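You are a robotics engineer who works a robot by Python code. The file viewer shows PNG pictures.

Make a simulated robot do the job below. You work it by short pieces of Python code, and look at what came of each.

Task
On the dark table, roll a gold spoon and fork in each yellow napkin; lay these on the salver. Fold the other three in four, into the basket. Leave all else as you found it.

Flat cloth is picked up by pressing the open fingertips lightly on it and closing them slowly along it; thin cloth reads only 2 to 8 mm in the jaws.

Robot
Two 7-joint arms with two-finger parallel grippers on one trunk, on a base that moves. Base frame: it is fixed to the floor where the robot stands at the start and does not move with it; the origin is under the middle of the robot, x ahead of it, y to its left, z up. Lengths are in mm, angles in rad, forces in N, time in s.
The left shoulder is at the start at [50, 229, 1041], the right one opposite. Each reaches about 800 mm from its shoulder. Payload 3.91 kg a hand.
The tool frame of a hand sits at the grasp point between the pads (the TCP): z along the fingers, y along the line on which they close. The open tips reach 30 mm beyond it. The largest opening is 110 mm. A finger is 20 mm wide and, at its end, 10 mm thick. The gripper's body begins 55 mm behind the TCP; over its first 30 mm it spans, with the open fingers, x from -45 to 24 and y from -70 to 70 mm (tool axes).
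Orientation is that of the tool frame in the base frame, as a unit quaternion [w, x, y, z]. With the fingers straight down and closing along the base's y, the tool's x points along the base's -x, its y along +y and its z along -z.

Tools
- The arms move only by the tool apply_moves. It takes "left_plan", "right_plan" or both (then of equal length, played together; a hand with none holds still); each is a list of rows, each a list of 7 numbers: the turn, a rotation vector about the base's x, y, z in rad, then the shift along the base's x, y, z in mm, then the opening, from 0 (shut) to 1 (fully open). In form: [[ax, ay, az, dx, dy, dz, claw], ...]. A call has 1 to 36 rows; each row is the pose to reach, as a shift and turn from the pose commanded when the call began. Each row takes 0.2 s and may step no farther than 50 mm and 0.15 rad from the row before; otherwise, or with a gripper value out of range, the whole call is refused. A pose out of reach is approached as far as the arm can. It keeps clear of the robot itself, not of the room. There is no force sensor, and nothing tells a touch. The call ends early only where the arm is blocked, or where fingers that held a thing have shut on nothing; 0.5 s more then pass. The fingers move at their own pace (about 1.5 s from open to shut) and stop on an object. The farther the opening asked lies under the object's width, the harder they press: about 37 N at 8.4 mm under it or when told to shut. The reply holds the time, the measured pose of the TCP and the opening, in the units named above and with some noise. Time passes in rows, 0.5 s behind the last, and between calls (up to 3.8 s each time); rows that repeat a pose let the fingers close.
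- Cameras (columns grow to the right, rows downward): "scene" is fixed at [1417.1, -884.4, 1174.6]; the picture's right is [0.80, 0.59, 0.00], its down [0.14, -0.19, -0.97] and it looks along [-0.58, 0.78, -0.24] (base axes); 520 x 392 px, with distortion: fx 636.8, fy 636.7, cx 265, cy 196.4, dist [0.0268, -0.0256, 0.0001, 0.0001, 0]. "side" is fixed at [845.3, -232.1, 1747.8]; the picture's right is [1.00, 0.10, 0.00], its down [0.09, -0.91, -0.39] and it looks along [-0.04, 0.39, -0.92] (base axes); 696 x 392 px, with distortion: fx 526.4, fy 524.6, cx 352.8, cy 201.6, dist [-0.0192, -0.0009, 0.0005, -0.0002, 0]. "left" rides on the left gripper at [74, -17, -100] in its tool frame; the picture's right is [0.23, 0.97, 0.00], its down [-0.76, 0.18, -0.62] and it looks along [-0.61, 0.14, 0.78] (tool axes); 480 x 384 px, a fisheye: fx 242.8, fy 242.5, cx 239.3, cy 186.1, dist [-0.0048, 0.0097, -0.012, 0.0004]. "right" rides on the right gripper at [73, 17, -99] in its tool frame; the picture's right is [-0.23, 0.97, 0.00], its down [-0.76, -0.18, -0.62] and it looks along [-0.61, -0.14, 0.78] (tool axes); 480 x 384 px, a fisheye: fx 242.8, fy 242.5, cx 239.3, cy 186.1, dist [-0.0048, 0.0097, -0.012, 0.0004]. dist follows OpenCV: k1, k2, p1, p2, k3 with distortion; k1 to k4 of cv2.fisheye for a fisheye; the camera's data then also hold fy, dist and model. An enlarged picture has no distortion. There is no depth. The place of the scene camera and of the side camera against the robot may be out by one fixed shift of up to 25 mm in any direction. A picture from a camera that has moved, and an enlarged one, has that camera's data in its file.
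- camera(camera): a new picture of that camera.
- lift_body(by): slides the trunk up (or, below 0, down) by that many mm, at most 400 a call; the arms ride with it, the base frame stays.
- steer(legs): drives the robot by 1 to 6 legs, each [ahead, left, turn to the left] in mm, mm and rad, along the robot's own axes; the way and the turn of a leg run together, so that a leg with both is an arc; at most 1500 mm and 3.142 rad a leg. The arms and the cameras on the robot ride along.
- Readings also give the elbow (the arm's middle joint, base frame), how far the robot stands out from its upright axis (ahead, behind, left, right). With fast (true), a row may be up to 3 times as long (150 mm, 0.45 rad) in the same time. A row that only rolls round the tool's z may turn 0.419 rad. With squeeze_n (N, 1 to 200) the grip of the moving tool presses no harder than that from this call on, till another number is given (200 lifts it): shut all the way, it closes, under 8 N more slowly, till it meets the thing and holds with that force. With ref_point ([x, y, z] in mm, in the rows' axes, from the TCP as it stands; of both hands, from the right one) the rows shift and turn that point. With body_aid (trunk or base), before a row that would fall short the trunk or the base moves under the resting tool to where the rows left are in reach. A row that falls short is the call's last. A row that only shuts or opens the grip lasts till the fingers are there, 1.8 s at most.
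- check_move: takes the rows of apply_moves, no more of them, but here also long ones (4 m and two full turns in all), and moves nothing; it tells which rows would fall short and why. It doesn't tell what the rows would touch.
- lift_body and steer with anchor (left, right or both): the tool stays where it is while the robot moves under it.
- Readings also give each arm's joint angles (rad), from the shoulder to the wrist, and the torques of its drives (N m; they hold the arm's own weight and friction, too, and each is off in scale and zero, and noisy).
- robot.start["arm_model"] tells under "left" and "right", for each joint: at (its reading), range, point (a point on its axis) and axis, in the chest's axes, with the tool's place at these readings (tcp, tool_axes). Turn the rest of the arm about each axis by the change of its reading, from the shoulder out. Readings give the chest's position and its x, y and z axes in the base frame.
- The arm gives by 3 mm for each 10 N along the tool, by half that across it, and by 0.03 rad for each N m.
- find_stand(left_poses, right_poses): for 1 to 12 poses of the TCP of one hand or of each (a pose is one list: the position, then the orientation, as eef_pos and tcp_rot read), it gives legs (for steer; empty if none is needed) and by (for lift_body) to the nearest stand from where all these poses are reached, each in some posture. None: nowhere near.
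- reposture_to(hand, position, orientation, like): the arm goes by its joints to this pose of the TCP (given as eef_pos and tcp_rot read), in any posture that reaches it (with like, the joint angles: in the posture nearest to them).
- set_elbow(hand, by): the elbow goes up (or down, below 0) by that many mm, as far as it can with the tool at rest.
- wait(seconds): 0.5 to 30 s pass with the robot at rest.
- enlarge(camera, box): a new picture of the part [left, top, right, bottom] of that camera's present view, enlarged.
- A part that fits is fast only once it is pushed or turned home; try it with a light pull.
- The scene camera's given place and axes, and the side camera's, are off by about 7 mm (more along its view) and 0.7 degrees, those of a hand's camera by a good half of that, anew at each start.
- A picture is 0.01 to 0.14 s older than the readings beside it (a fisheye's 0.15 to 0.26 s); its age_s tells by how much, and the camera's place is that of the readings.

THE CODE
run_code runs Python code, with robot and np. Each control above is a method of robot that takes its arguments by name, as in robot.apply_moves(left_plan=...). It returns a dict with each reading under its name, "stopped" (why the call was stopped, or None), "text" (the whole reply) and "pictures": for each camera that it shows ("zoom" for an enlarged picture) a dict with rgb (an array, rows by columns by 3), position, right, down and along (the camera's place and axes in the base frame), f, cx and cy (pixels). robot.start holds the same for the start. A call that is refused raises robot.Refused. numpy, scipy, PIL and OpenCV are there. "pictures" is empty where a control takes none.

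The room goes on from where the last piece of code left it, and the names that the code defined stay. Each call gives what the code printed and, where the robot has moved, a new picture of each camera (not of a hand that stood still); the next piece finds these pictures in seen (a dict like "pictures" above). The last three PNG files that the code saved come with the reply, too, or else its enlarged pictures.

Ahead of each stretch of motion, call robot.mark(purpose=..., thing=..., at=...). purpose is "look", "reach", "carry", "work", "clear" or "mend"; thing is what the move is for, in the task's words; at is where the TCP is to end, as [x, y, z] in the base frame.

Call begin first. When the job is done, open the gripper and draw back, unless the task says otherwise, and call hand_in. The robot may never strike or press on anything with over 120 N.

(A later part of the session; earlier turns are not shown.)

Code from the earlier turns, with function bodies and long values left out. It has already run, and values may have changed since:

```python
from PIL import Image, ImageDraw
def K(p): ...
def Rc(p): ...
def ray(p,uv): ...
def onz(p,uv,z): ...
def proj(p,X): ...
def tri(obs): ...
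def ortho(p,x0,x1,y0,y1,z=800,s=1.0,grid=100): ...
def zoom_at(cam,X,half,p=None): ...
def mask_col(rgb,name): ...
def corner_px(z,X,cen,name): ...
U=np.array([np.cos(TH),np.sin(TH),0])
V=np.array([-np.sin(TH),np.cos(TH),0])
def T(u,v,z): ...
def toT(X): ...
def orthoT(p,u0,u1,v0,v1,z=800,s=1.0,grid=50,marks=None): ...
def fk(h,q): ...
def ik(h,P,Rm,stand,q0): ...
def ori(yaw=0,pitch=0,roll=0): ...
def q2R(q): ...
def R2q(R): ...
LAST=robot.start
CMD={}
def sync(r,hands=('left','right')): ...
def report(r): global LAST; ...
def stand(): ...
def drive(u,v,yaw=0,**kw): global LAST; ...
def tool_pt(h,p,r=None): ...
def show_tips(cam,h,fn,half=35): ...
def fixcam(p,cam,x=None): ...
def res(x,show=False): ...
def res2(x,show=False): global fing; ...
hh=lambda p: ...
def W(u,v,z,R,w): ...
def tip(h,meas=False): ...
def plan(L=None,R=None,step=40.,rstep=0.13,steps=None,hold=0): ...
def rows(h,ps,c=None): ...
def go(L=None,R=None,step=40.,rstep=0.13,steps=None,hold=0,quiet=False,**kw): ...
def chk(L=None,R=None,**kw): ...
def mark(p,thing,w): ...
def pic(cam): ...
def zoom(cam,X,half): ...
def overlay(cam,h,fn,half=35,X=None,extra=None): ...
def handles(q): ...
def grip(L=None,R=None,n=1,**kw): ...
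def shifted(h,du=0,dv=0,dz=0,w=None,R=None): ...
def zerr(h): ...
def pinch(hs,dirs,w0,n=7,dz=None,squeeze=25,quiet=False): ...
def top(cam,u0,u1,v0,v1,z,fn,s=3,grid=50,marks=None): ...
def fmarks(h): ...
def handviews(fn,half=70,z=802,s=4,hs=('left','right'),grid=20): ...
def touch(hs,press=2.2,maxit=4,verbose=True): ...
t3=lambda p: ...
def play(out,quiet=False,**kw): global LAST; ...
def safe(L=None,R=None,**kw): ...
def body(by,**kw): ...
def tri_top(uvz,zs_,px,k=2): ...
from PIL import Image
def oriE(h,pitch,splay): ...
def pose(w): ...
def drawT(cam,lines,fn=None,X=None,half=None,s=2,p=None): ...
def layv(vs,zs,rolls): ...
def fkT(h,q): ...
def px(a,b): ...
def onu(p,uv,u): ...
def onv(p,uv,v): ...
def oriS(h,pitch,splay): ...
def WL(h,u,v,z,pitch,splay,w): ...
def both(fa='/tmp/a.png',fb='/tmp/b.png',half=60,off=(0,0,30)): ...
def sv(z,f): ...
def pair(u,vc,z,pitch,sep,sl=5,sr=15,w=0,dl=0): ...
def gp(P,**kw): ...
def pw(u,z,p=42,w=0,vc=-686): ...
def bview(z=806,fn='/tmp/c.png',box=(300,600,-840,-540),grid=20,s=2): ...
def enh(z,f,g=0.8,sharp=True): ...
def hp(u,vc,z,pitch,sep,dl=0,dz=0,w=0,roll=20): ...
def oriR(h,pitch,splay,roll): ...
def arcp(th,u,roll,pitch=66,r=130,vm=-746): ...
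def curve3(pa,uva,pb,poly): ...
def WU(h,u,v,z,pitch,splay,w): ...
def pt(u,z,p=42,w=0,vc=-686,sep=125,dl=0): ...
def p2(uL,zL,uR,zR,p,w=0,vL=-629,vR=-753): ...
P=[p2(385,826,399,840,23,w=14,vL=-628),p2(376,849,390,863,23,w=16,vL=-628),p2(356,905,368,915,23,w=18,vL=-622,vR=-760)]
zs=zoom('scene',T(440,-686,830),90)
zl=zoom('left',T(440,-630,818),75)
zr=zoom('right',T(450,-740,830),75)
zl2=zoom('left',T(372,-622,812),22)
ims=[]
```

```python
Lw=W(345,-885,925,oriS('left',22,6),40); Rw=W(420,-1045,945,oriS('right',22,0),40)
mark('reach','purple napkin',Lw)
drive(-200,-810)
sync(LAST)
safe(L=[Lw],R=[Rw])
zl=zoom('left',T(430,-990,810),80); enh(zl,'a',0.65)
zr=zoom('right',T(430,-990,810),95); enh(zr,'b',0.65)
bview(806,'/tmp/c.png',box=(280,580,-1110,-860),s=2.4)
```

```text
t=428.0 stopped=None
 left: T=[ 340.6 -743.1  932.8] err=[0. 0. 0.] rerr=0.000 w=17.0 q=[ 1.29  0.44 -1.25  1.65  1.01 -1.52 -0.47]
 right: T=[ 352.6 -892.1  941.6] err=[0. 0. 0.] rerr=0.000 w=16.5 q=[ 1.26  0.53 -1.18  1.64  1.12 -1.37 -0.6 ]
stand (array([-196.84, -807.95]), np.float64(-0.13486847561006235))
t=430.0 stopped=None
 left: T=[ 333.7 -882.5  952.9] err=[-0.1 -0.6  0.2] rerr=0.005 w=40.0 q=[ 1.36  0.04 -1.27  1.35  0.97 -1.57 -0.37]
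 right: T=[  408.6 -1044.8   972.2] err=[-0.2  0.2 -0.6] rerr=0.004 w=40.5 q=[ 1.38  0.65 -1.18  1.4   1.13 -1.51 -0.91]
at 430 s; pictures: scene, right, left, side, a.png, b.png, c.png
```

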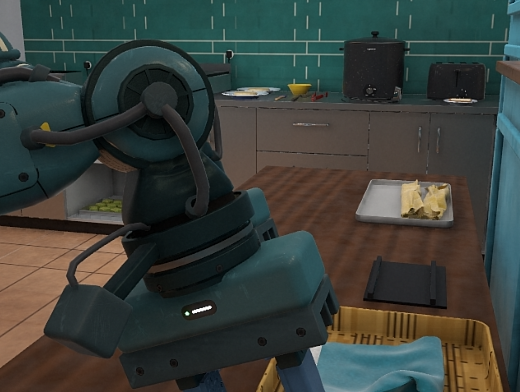

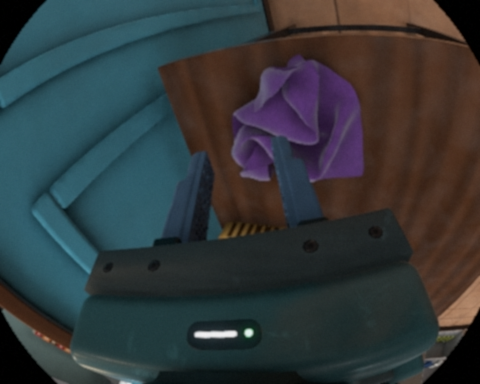

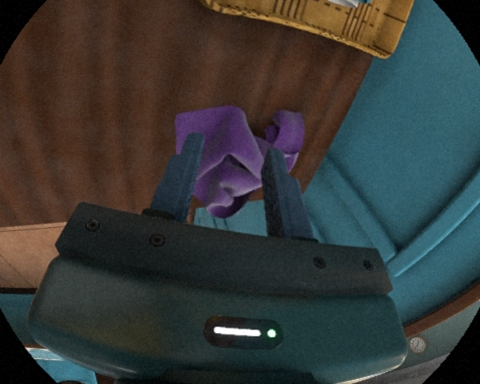

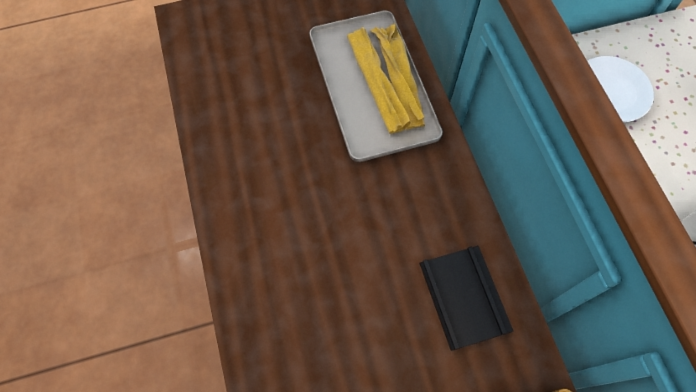

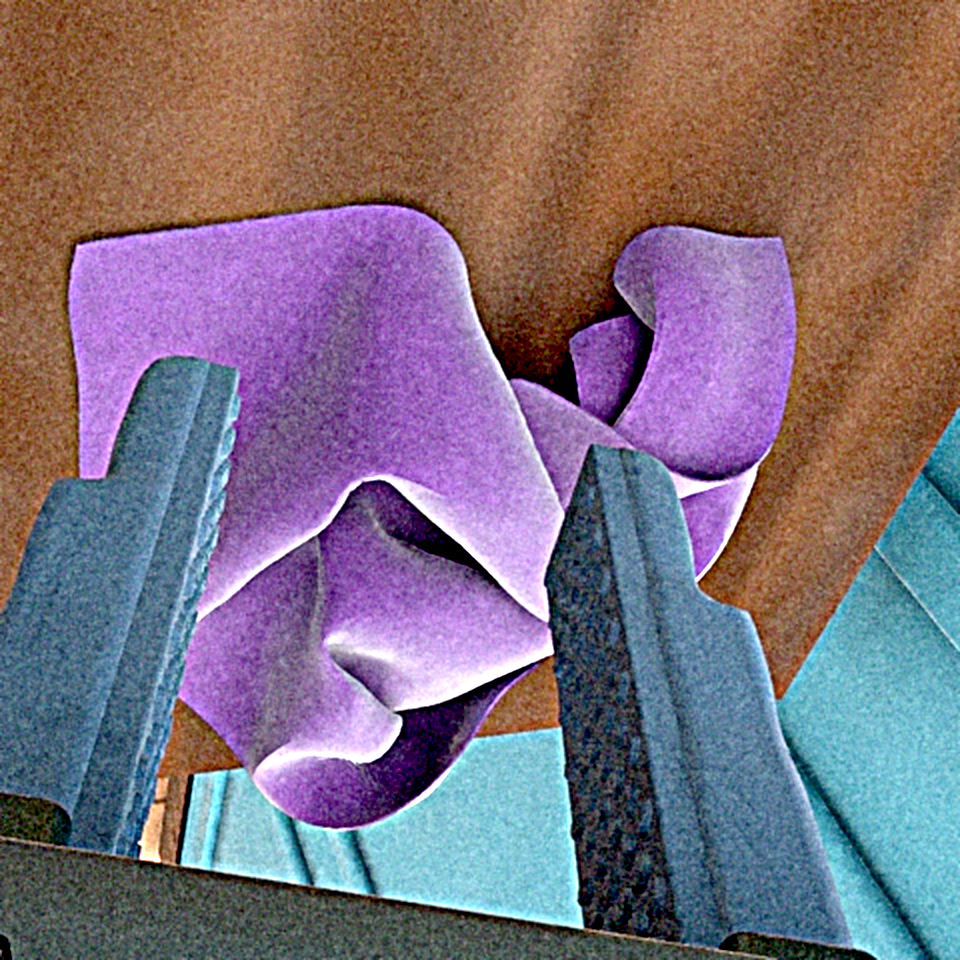

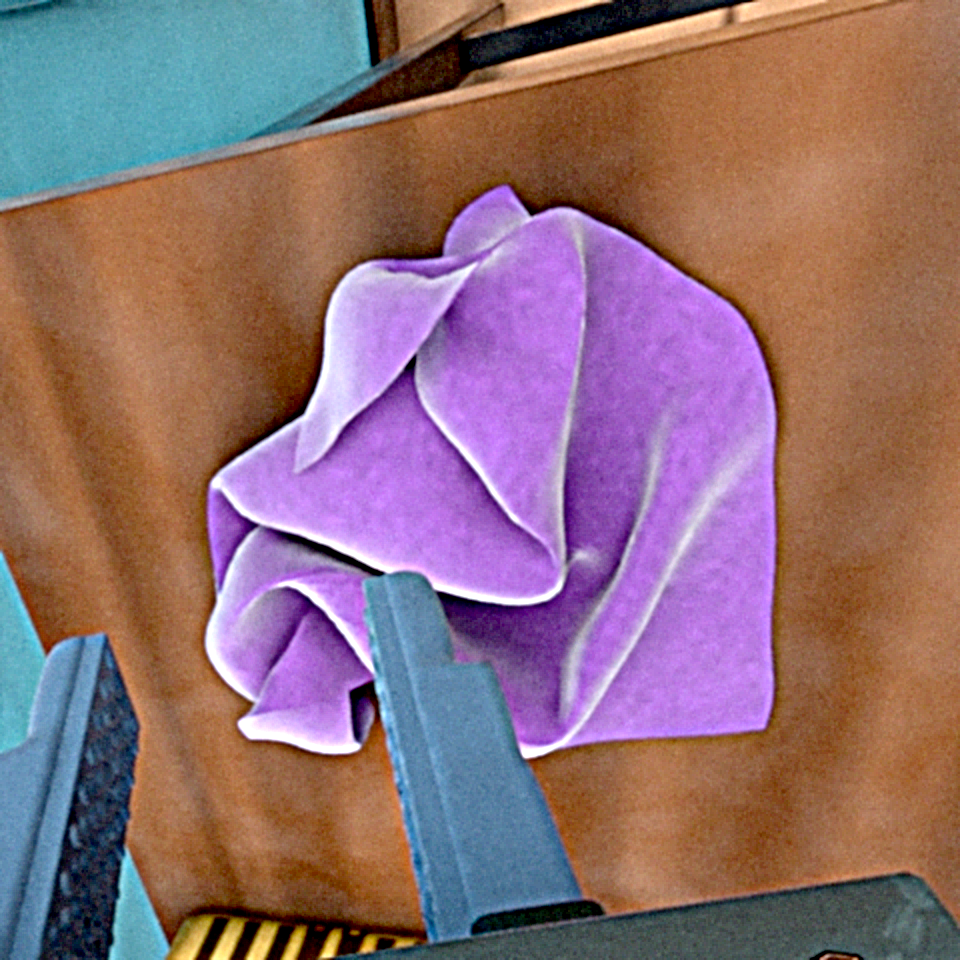

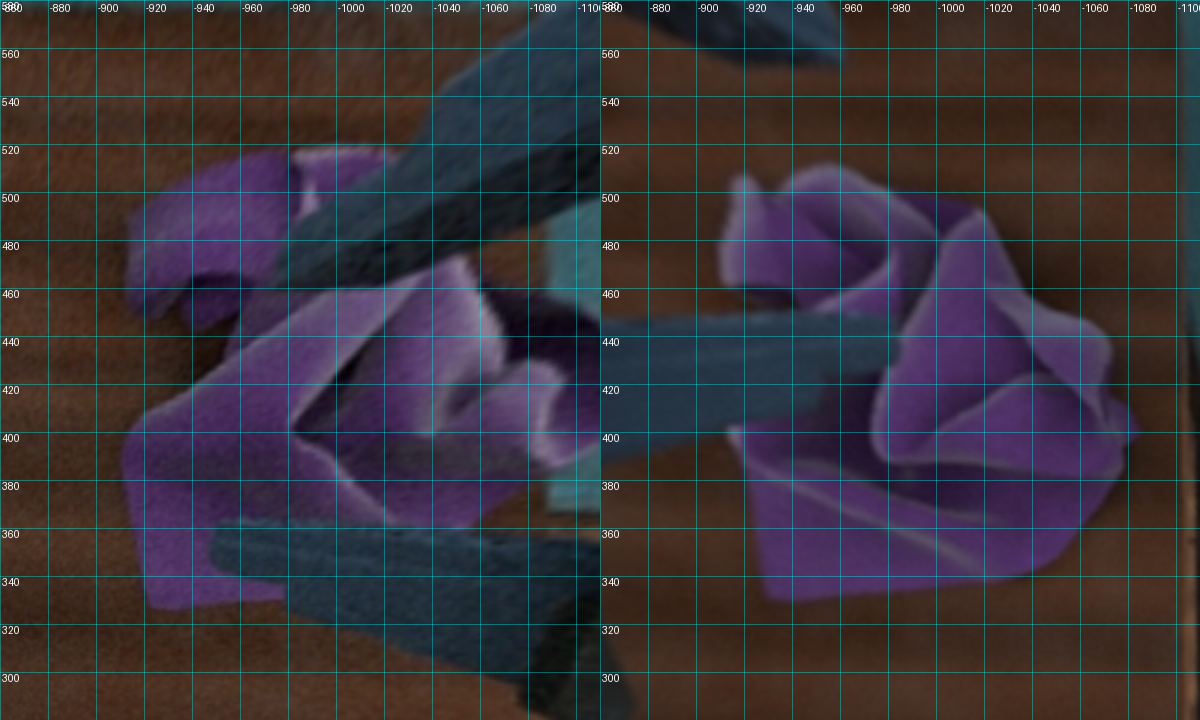

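```python
zlA=zoom('left',T(460,-945,812),42); enh(zlA,'a',0.55)
zrA=zoom('right',T(470,-945,812),40); enh(zrA,'b',0.55)
zrB=zoom('right',T(415,-1055,812),45); enh(zrB,'c',0.55)
for a,b in [((78,243),(766,730)),((780,238),(240,722)),((400,205),(535,755)),((375,478),(555,597))]:
    X,e=tri([(zl,px(*a)),(zr,px(*b))]); print(toT(X).round(1),e.round(1))
```

```text
[ 329.4 -924.9  801.2] [0.1 0.1]
[ 504.  -919.1  798.4] [5.3 5.3]
[ 395.8 -912.4  803.3] [2. 2.]
[ 393.5 -976.9  812.7] [4.9 4.9]
at 430 s; pictures: a.png, b.png, c.png
```

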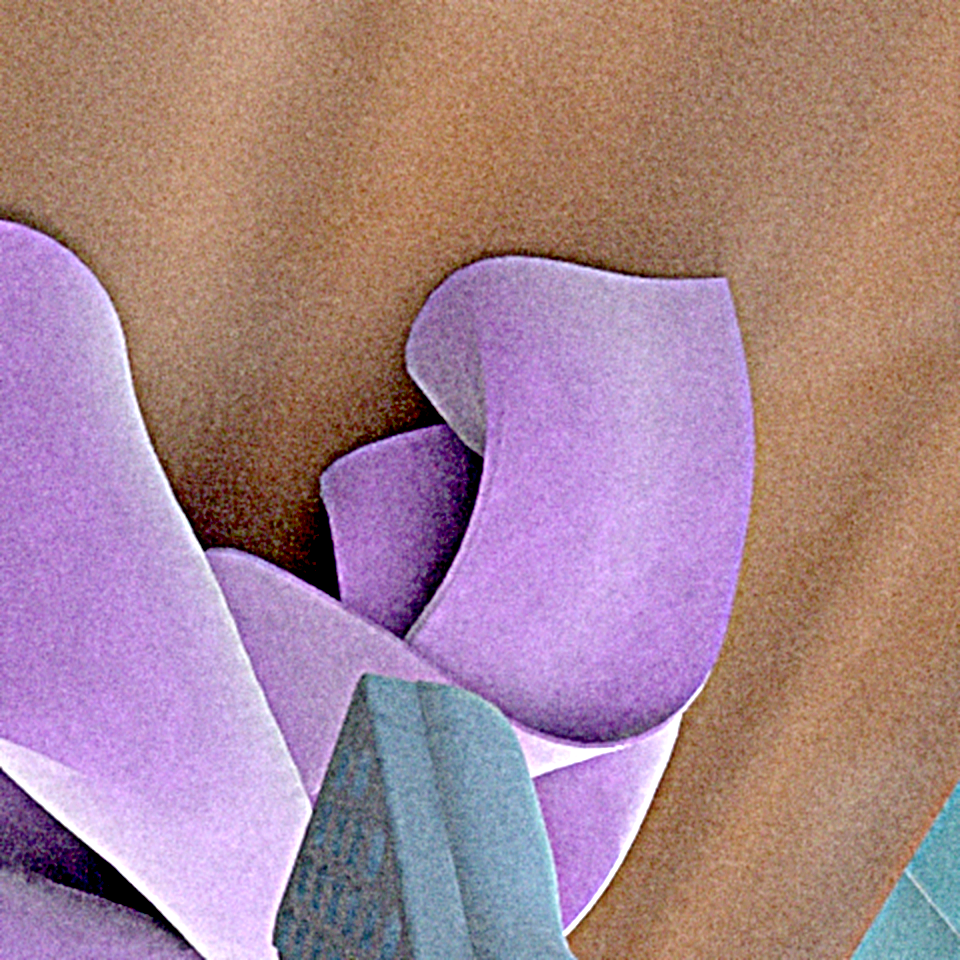

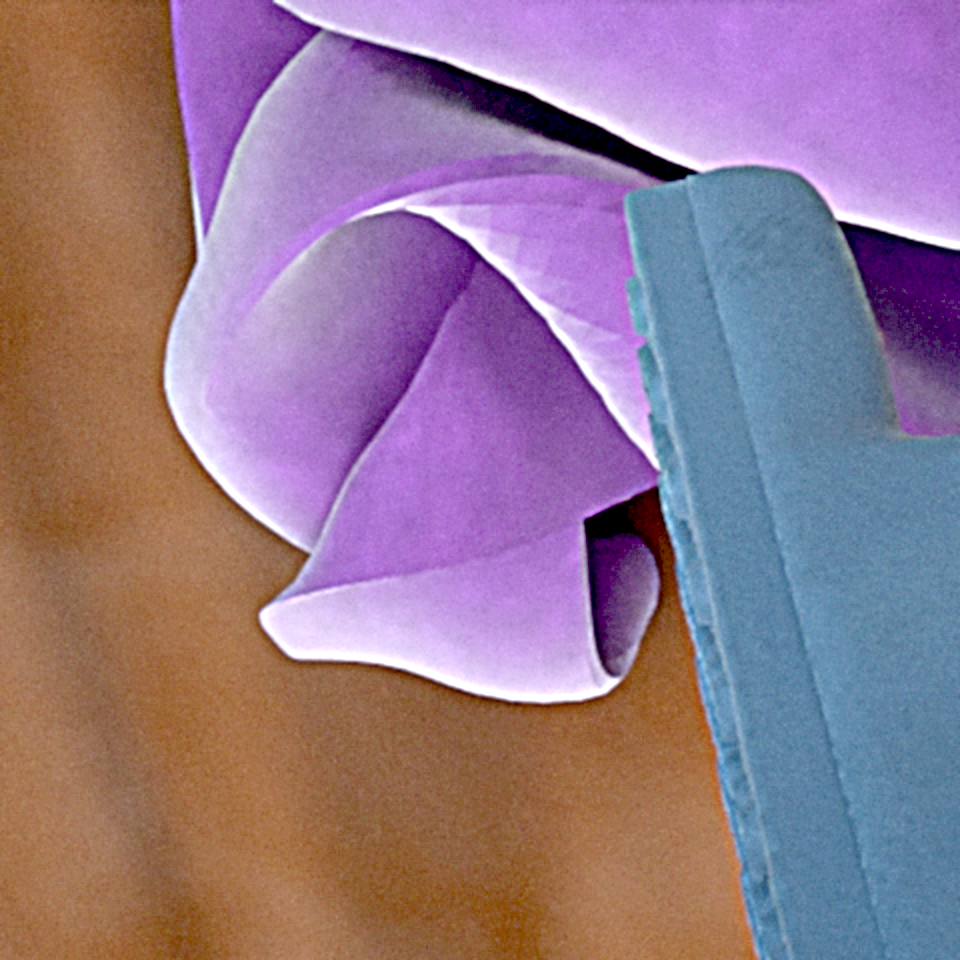

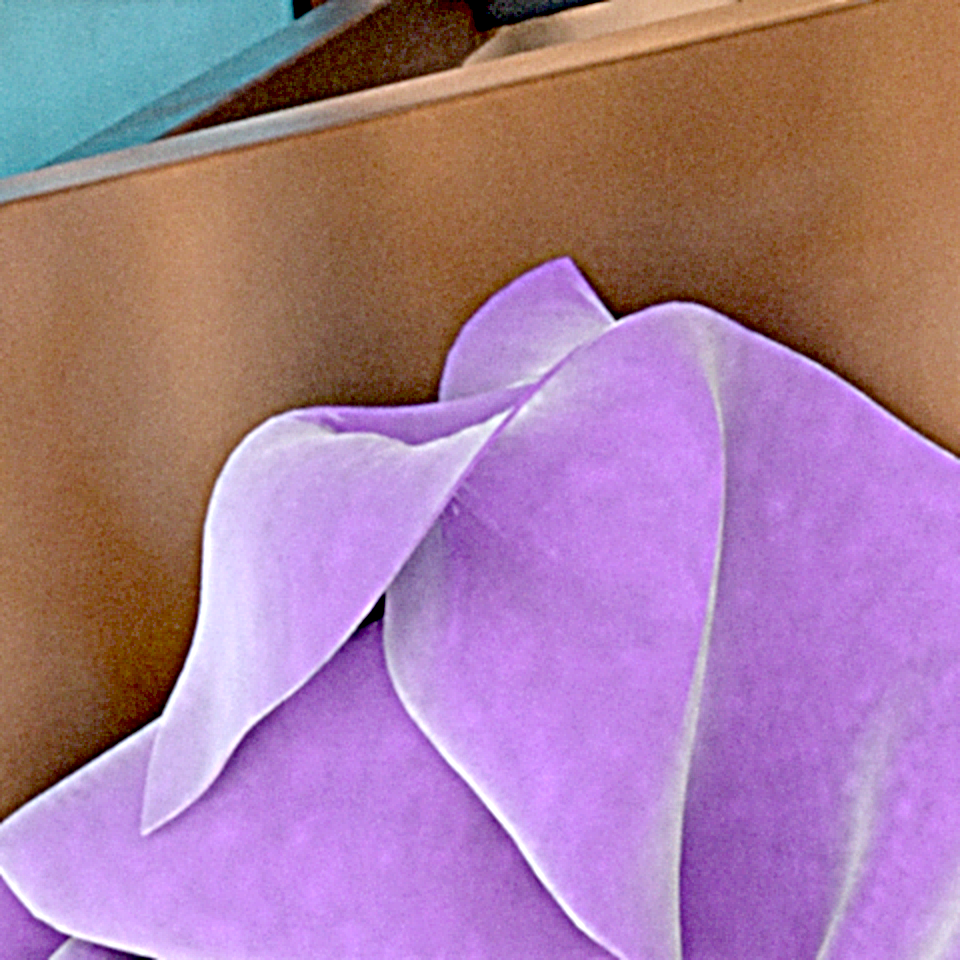

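```python
Xj=onz(zrB,px(520,400),825)
zrC=zoom('right',Xj,22); enh(zrC,'a',0.7,sharp=False)
X4=onz(zrB,px(145,835),825); print(toT(X4))
zlB=zoom('left',T(430,-1040,825),36); enh(zlB,'b',0.55)
print(toT(np.array(zrB['position'])),toT(np.array(zlB['position'])))
im=Image.open('/tmp/b.png'); d=ImageDraw.Draw(im)
for uvr,col in (((145,835),(0,255,0)),((290,412),(255,255,0)),((505,412),(255,0,0)),((680,302),(0,255,255))):
    P=[(proj(zlB,onz(zrB,px(*uvr),z))[0]+.5)*2 for z in range(800,861,10)]
    d.line([tuple(p) for p in P],fill=col)
    for p,z in zip(P,range(800,861,10)): d.ellipse([p[0]-2,p[1]-2,p[0]+2,p[1]+2],fill=col); d.text((p[0]+4,p[1]),str(z),fill=col)
im.save('/tmp/c.png')
```

```text
[  455.3  -1026.27   825.  ]
[  354.09 -1127.89  1064.6 ] [ 284.41 -792.43 1037.8 ]
at 430 s; pictures: a.png, b.png, c.png
```

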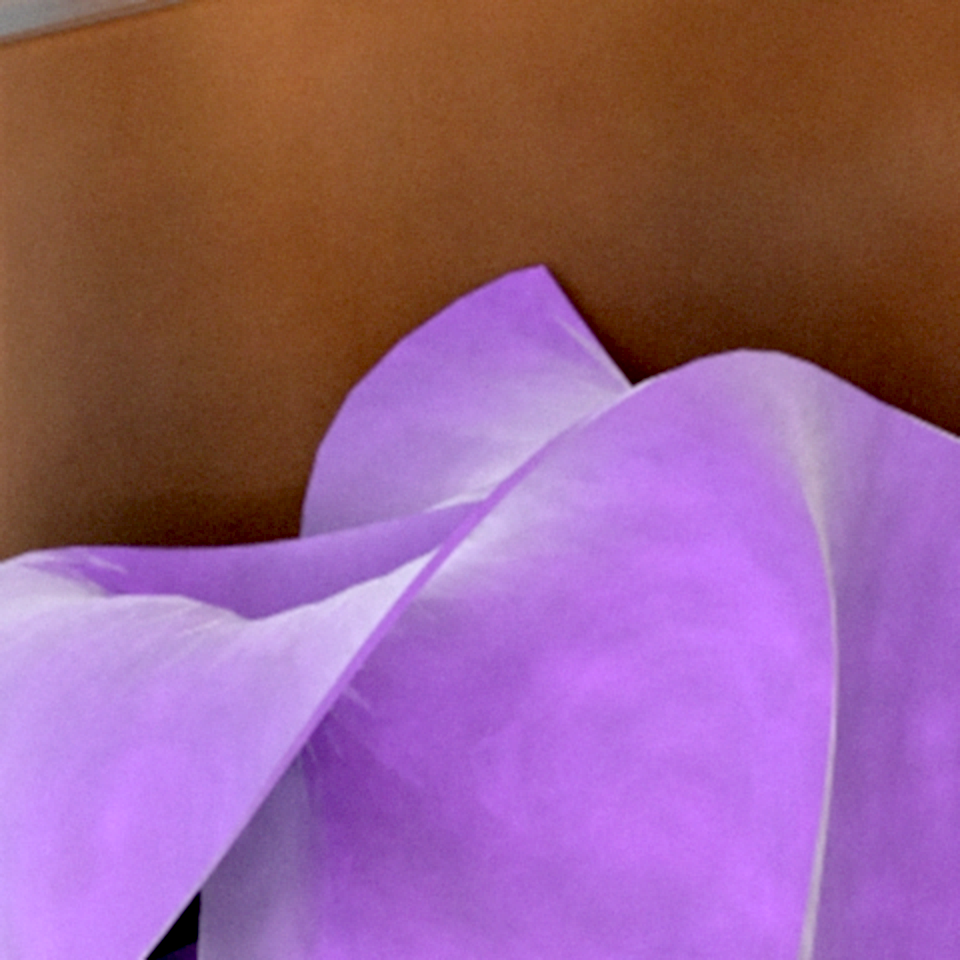

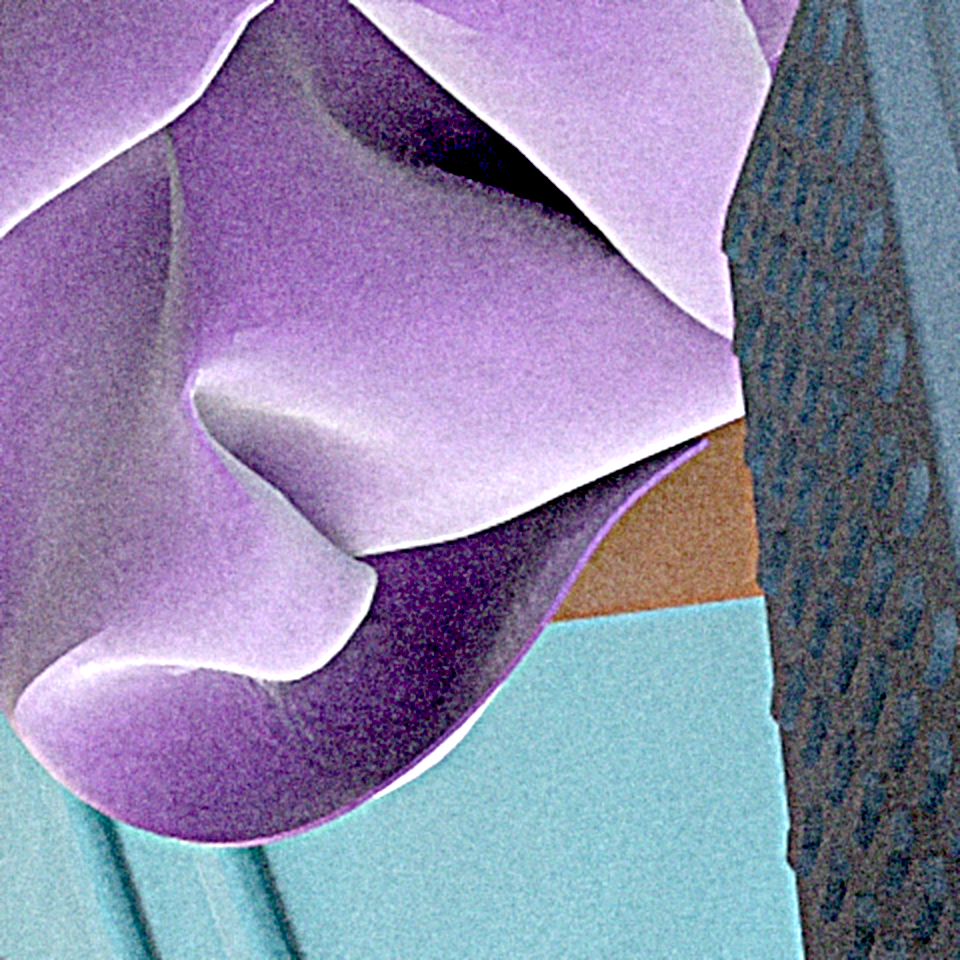

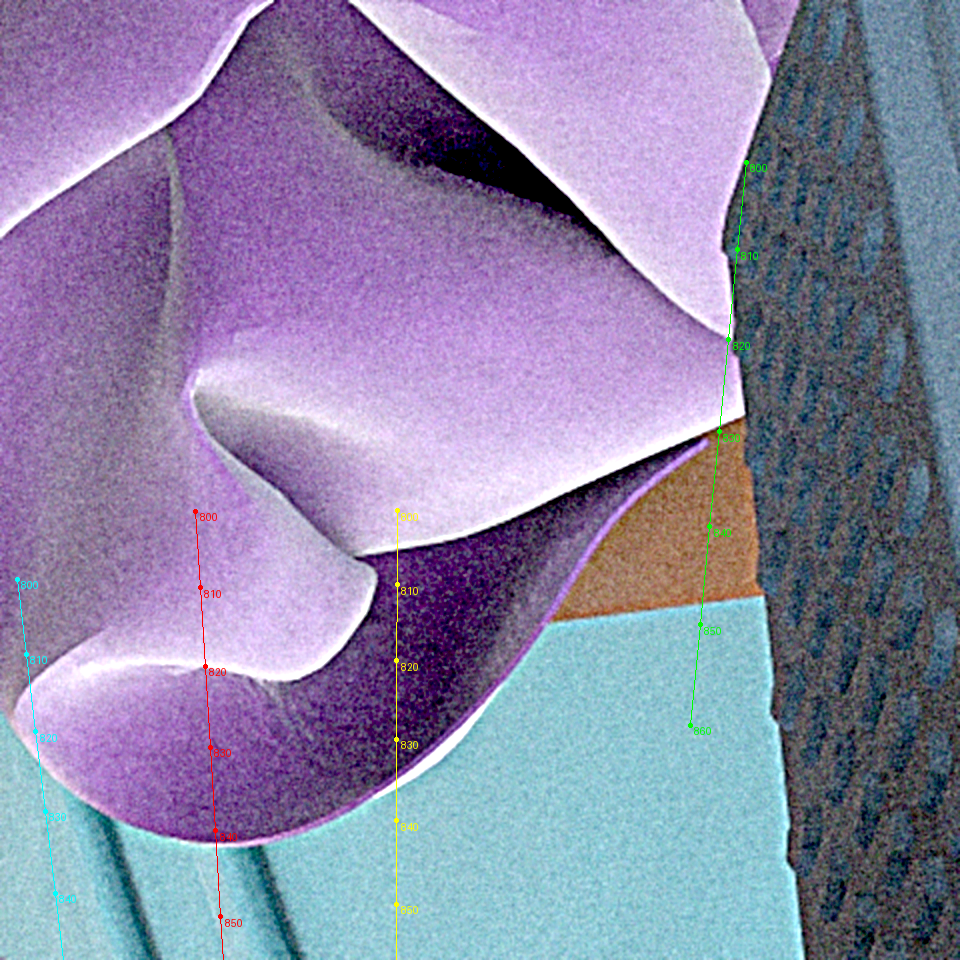

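```python
hemL=[(708,440),(660,472),(610,520),(560,610),(520,662),(470,715),(380,795),(300,832),(230,845),(150,833),(80,800),(25,735)]
hemR=[(145,835),(190,803),(220,772),(250,730),(310,680),(385,595),(450,500),(505,412),(560,360)]
def dens(P,n=30):
    P=np.array(P,float); return np.vstack([np.linspace(P[i],P[i+1],n,endpoint=False) for i in range(len(P)-1)]+[P[-1:]])
DL=dens(hemL); H3=[]
for q in hemR:
    best=min(((tri([(zlB,px(*a)),(zrB,px(*q))]),tuple(a)) for a in DL),key=lambda r:r[0][1].sum())
    H3.append(toT(best[0][0])); print(q,np.round(best[1]),H3[-1].round(1),best[0][1].round(1))
X,e=tri([(zlB,px(708,440)),(zrB,px(145,835))]); C4=toT(X); print('C4',C4,e)
for uv in [(165,715),(200,600),(210,510),(290,412)]:
    print(uv,[toT(onz(zrB,px(*uv),z)).round() for z in (810,820,830,835)])
print([ (j['range']) for j in robot.start['arm_model']['right']['joints']] if 'joints' in robot.start['arm_model']['right'] else robot.start['arm_model']['right'])
```

```text
(145, 835) [708. 440.] [  452.3 -1028.9   830.8] [0.6 0.6]
(190, 803) [650. 482.] [  445.1 -1033.2   832.1] [0. 0.]
(220, 772) [600. 538.] [  439.1 -1038.3   835.2] [0. 0.]
(250, 730) [547. 627.] [  432.2 -1045.5   841.1] [0. 0.]
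(310, 680) [467. 718.] [  422.3 -1052.7   846.6] [0. 0.]
(385, 595) [369. 800.] [  411.9 -1061.9   849. ] [0.1 0.1]
(450, 500) [284. 835.] [  404.4 -1070.1   846.3] [0. 0.]
(505, 412) [217. 843.] [  399.2 -1076.7   841.5] [0. 0.]
(560, 360) [158. 834.] [  394.1 -1079.8   837. ] [0. 0.]
C4 [  452.28 -1028.94   830.76] [0.55 0.55]
(165, 715) [array([  455., -1037.,   810.]), array([  451., -1041.,   820.]), array([  447., -1044.,   830.]), array([  445., -1046.,   835.])]
(200, 600) [array([  447., -1052.,   810.]), array([  444., -1055.,   820.]), array([  440., -1058.,   830.]), array([  438., -1060.,   835.])]
(210, 510) [array([  444., -1063.,   810.]), array([  440., -1066.,   820.]), array([  437., -1068.,   830.]), array([  435., -1070.,   835.])]
(290, 412) [array([  432., -1073.,   810.]), array([  429., -1075.,   820.]), array([  426., -1078.,   830.]), array([  424., -1079.,   835.])]
{'at': [2.0553, 0.75398, -1.61129, 1.9251, -1.14057, 1.72456, -1.94499], 'range': [[-1.15192, 2.96706], [-0.40143, 2.56563], [-2.56563, 2.56563], [0.03491, 2.51327], [-2.86234, 2.86234], [-2.00713, 2.00713], [-3.00197, 3.00197]], 'point': [[50.0, -164.6, 0.0], [50.0, -229.0, 0.0], [110.0, -292.7, 31.6], [262.5, -426.6, 110.9], [313.6, -346.0, 133.4], [387.4, -158.2, 163.5], [387.5, -158.6, 108.5]], 'axis': [[0.0, -1.0, 0.0], [0.4658, 0.0, -0.8849], [0.6451, -0.6845, 0.3395], [-0.4409, 0.0295, 0.8971], [0.3615, 0.9206, 0.1475], [-0.9305, 0.3662, -0.0045], [0.0021, -0.007, -1.0]], 'slides': [False, False, False, False, False, False, False], 'tcp': [387.7, -159.6, -26.5], 'tool_axes': [[-1.0, 0.0007, -0.0021], [0.0008, 1.0, -0.007], [0.0021, -0.007, -1.0]]}
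at 430 s; pictures: none, as the robot has not moved
```

```python
X,e=tri([(zlB,px(355,555)),(zrB,px(380,625))]); print(toT(X),e)
Rg=ori(208,12,-20)
M=Rg.as_matrix(); print(np.round([[M[:,i]@U,M[:,i]@V,M[2,i]] for i in range(3)],2))
zdir=np.array([M[:,2]@U,M[:,2]@V,M[2,2]]); ydir=np.array([M[:,1]@U,M[:,1]@V,M[2,1]])
G=np.array([438,-1045,824.])
pre=G-zdir*48
R0=CMD['right'][1]
Rp=[W(425,-1042,915,ori(150,17,-10),36),W(*pre,Rg,30)]
Lp=[W(310,-860,905,ori(-90,12,-14),38),W(290,-850,885,ori(-90,8,-18),36)]
chk(L=Lp,R=Rp)
chk(L=Lp+[Lp[-1]],R=Rp+[W(*G,Rg,30)])
```

```text
[  418.22 -1051.     823.28] [1.47 1.47]
[[ 0.86  0.5   0.01]
 [ 0.46 -0.8   0.39]
 [ 0.21 -0.33 -0.92]]
17 rows: every row is in reach
19 rows: every row is in reach
at 430 s; pictures: scene, side
```

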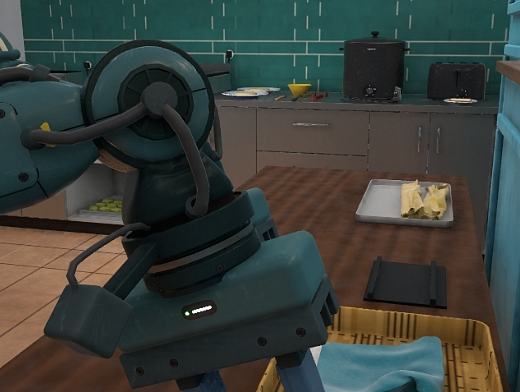

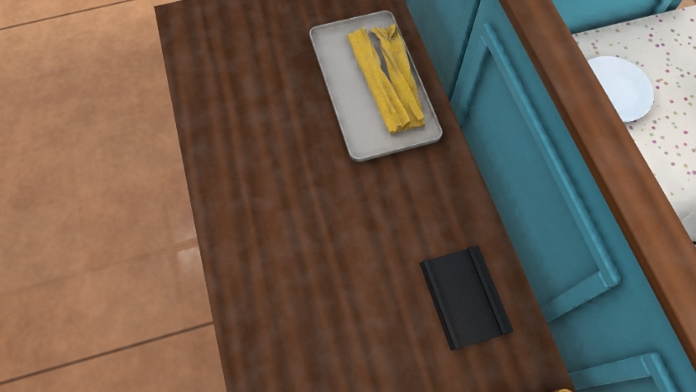

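```python
G=np.array([436,-1047,828.])
pre=G-zdir*42+ydir*9
Rp=[W(425,-1045,915,ori(150,17,-10),34),W(*pre,Rg,26)]
mark('reach','purple napkin',W(*G,Rg,0))
safe(L=Lp,R=Rp)
zr=zoom('right',T(436,-1045,838),55); enh(zr,'a',0.6)
zl=zoom('left',T(436,-1045,842),32); enh(zl,'b',0.6)
```

```text
t=434.0 stopped=None
 left: T=[ 286.1 -841.2  913.3] err=[ 0.2 -0.4  0. ] rerr=0.005 w=37.0 q=[ 1.18  0.26 -1.16  1.57  1.17 -1.51 -0.36]
 right: T=[  425.  -1029.8   896.8] err=[-0.2  0.3 -0.9] rerr=0.004 w=25.0 q=[ 1.48  0.38 -1.58  1.06  1.12 -1.54 -2.97]
at 434 s; pictures: scene, right, left, side, a.png, b.png
```

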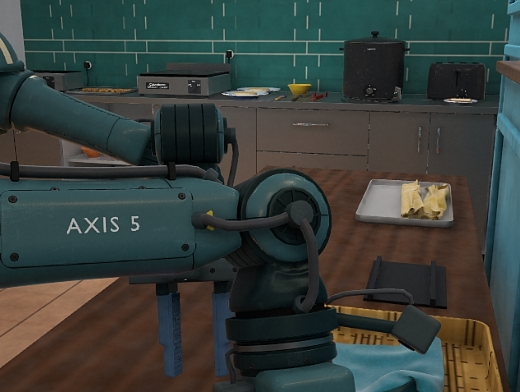

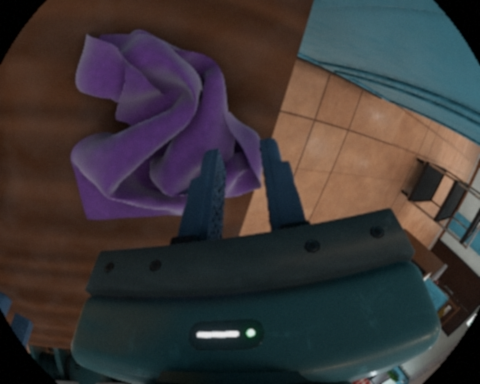

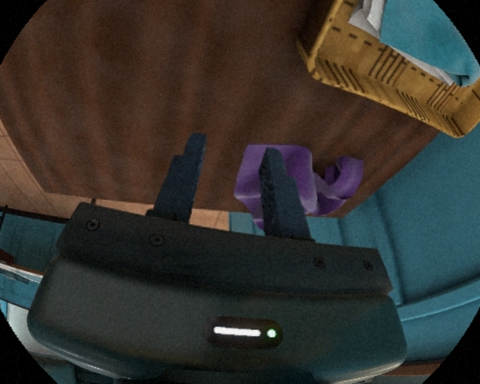

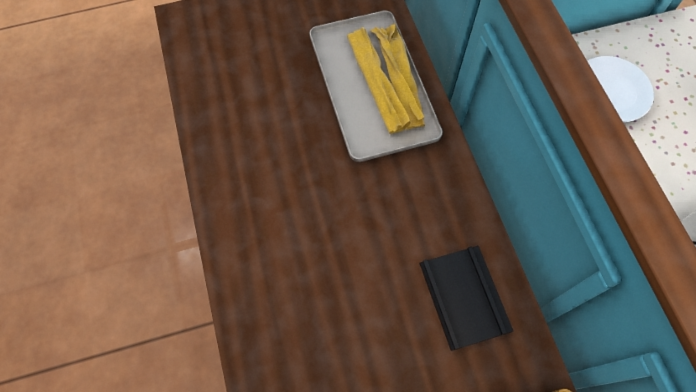

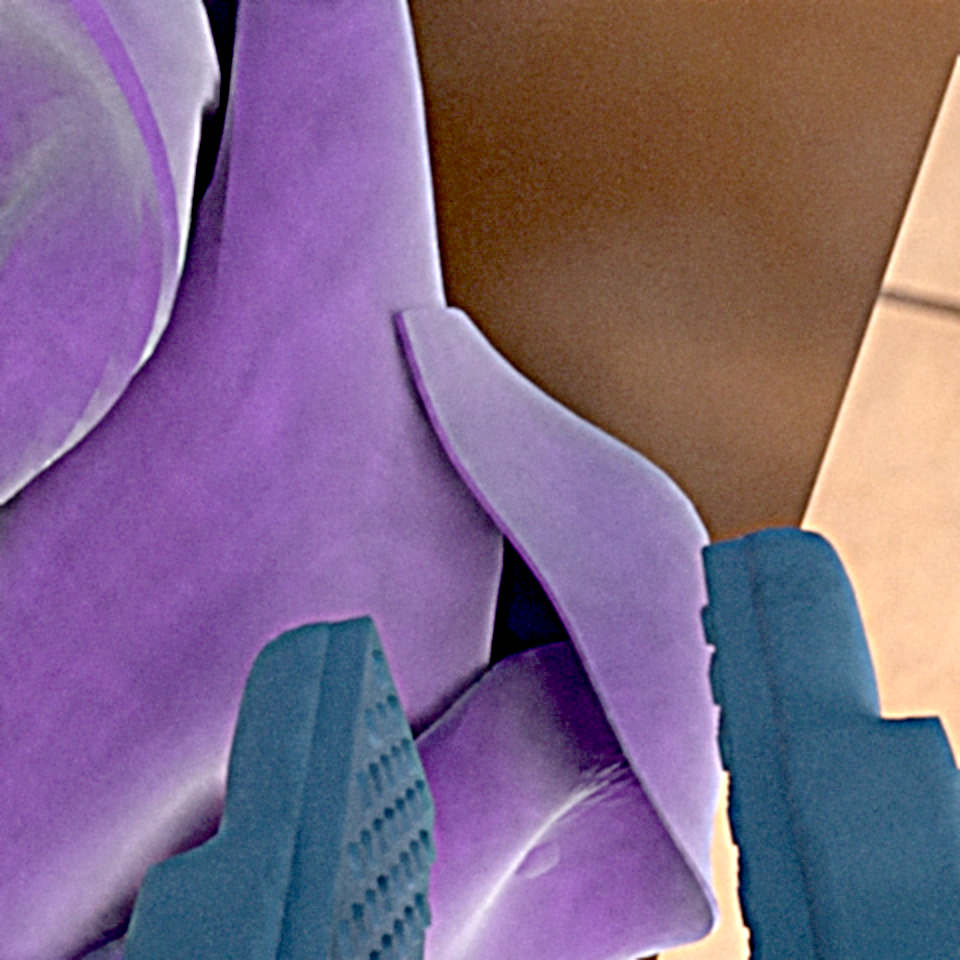

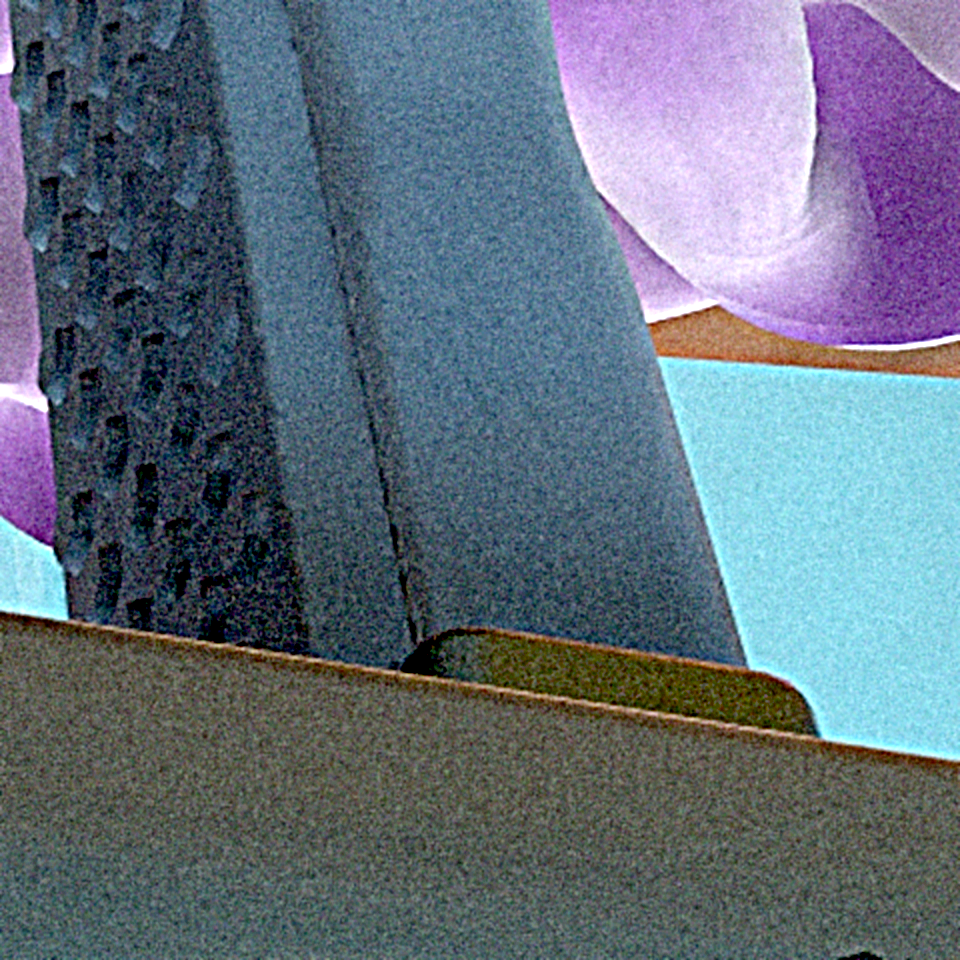

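```python
X,e=tri([(zr,px(400,313)),(zrB,px(145,835))]); print('C4',toT(X).round(1),e)
hem2=[(400,313),(412,370),(440,435),(500,525),(555,605),(600,705),(660,825),(712,900)]
def inTool(Xt,Gt,R): 
    return R.inv().apply(T(*Xt)-T(*Gt))
for q in hemR[:6]:
    b=curve3(zrB,q,zr,hem2); print(q,b[0].round(1),round(b[1],1),np.round(b[2]),'tool rel G',inTool(b[0],G,Rg).round(1))
X,e=tri([(zr,px(458,308)),(zrB,px(165,715))]); print('2nd hem',toT(X).round(1),e,inTool(toT(X),G,Rg).round(1))
X,e=tri([(zr,px(492,662)),(zrB,px(380,625))]); print('ridge end',toT(X).round(1),e,inTool(toT(X),G,Rg).round(1))
X,e=tri([(zr,px(500,535)),(zlB,px(500,520))]); print('ridge mid?',toT(X).round(1),e,inTool(toT(X),G,Rg).round(1))
for q in [(445,300),(500,535),(495,620)]:
    b=curve3(zr,q,zlB,[(745,415),(700,432),(600,472),(500,520),(430,542),(355,555)]); print('ridge',q,b[0].round(1),round(b[1],1),np.round(b[2]),inTool(b[0],G,Rg).round(1))
# finger positions as seen
for sy in(-12.5,12.5): print(sy,((proj(zr,tool_pt('right',[10,sy,30]))[0]+.5)*2).round())
```

```text
C4 [  451.8 -1031.7   836.1] [1.39 1.39]
(145, 835) [  448.1 -1033.5   842.1] 0.0 [419. 387.] tool rel G [ 17.4   0.4 -15. ]
(190, 803) [  434.9 -1043.9   858.2] 0.0 [557. 610.] tool rel G [  1.    8.9 -29.1]
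(220, 772) [  430.5 -1047.4   858.6] 0.0 [581. 662.] tool rel G [ -4.6   9.8 -29.1]
(250, 730) [  427.2 -1050.9   855.6] 0.0 [592. 687.] tool rel G [ -9.2   9.9 -26. ]
(310, 680) [  417.6 -1057.8   861.4] 0.0 [655. 814.] tool rel G [-20.9  13.3 -30.9]
(385, 595) [  408.8 -1066.2   862. ] 0.6 [712. 900.] tool rel G [-32.8  16.2 -30.4]
2nd hem [  451.  -1042.7   823.2] [1.31 1.31] [15.1  1.6  6. ]
ridge end [  418.4 -1053.1   829.9] [0.68 0.68] [-18.2  -2.5  -3.4]
ridge mid? [  432.7 -1050.6   824.1] [3.17 3.17] [-4.7 -0.2  4.1]
ridge (445, 300) [  451.9 -1043.6   819.3] 0.0 [637. 457.] [15.3  1.2 10.2]
ridge (500, 535) [  428.8 -1056.8   817.6] 0.0 [425. 543.] [-11.3   0.4  11.4]
ridge (495, 620) [  419.8 -1058.1   817.9] 0.6 [355. 555.] [-19.7  -2.6   9.6]
-12.5 [374. 623.]
12.5 [683. 559.]
at 434 s; pictures: none, as the robot has not moved
```

```python
X,e=tri([(zr,px(400,313)),(zlB,px(708,440))]); print('C4',toT(X).round(1),e,inTool(toT(X),G,Rg).round(1))
for q in hem2[1:6]:
    b=curve3(zr,q,zlB,hemL); print(q,b[0].round(1),round(b[1],1),np.round(b[2]),'tool rel G',inTool(b[0],G,Rg).round(1))
def drawF(p,src,dst,Wp,col=(0,255,0)):
    im=Image.open(src).convert('RGB'); d=ImageDraw.Draw(im)
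    for s in(-1,1):
        y0=s*Wp[2]/2; y1=y0+s*10
        for zt in(30,):
            q=[Wp[0]+Wp[1].apply([x,y,zt]) for x,y in((-10,y0),(10,y0),(10,y1),(-10,y1),(-10,y0))]
            d.line([tuple(x) for x in (proj(p,q)+.5)*2],fill=col)
        for x in(-10,10):
            d.line([tuple(x) for x in (proj(p,[Wp[0]+Wp[1].apply([x,y0,zt]) for zt in(30,15)])+.5)*2],fill=col)
    im.save(dst)
enh(zr,'a',0.6); drawF(zr,'/tmp/a.png','/tmp/a.png',W(*(G+ydir*3),Rg,22))
enh(zlB,'b',0.55); drawF(zlB,'/tmp/b.png','/tmp/b.png',W(*(G+ydir*3),Rg,22))
```

```text
C4 [  452.8 -1033.7   828.6] [2.12 2.12] [21.2 -2.6 -1.5]
(412, 370) [  446.7 -1037.9   829.2] 0.1 [641. 490.] tool rel G [13.8 -1.9 -1.9]
(440, 435) [  441.8 -1040.9   831.9] 0.1 [605. 529.] tool rel G [ 8.1 -0.7 -4.4]
(500, 525) [  435.6 -1046.7   837.7] 0.1 [561. 609.] tool rel G [-0.   3.4 -9.1]
(555, 605) [  429.6 -1052.8   841.1] 0.0 [510. 673.] tool rel G [ -8.3   6.8 -11.5]
(600, 705) [  421.4 -1058.5   844.9] 0.1 [442. 740.] tool rel G [-18.2   9.1 -14.7]
at 434 s; pictures: a.png, b.png
```

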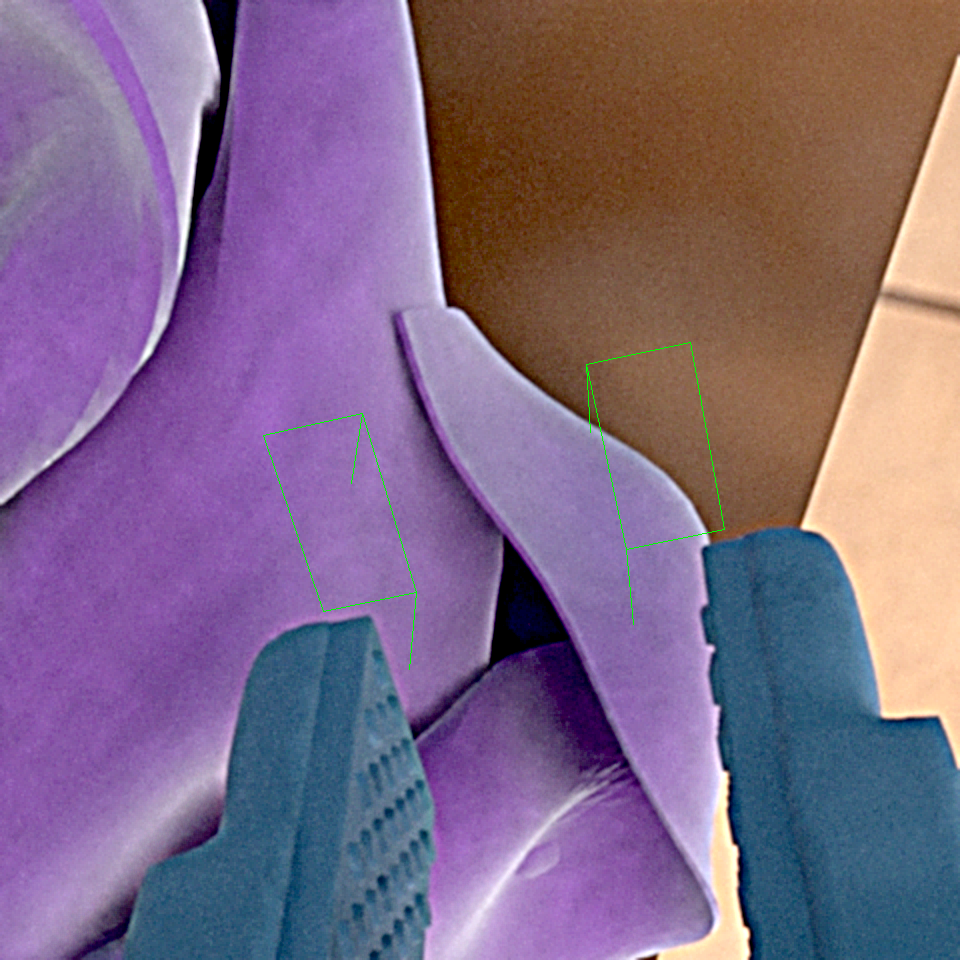

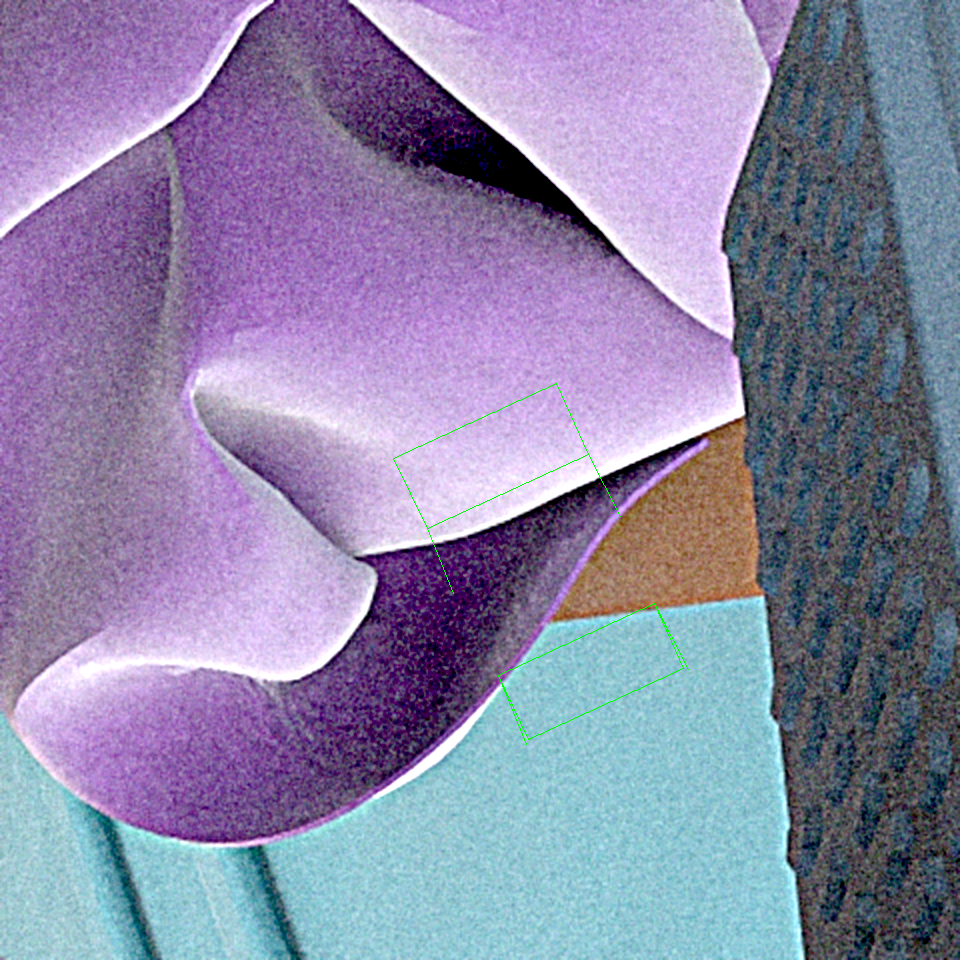

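```python
xdir=np.array([M[:,0]@U,M[:,0]@V,M[2,0]])
G2=G+zdir*4+xdir*2+ydir*6.5
mark('reach','purple napkin',W(*G2,Rg,0))
safe(R=[W(*(G2-zdir*18),Rg,22),W(*G2,Rg,20)],steps=[15,9])
zr=zoom('right',tool_pt('right',[0,0,30]),50); enh(zr,'a',0.6)
```

```text
t=435.3 stopped=None
 left: T=[ 286.2 -841.3  913.4] err=[ 0.3 -0.4  0.1] rerr=0.005 w=37.0 q=[ 1.18  0.26 -1.16  1.57  1.17 -1.51 -0.36]
 right: T=[  434.9 -1042.3   854. ] err=[-0.4  0.1 -0.5] rerr=0.005 w=17.4 q=[ 1.43  0.35 -1.63  0.95  1.12 -1.44 -3.01]
at 435 s; pictures: scene, right, side, a.png
```

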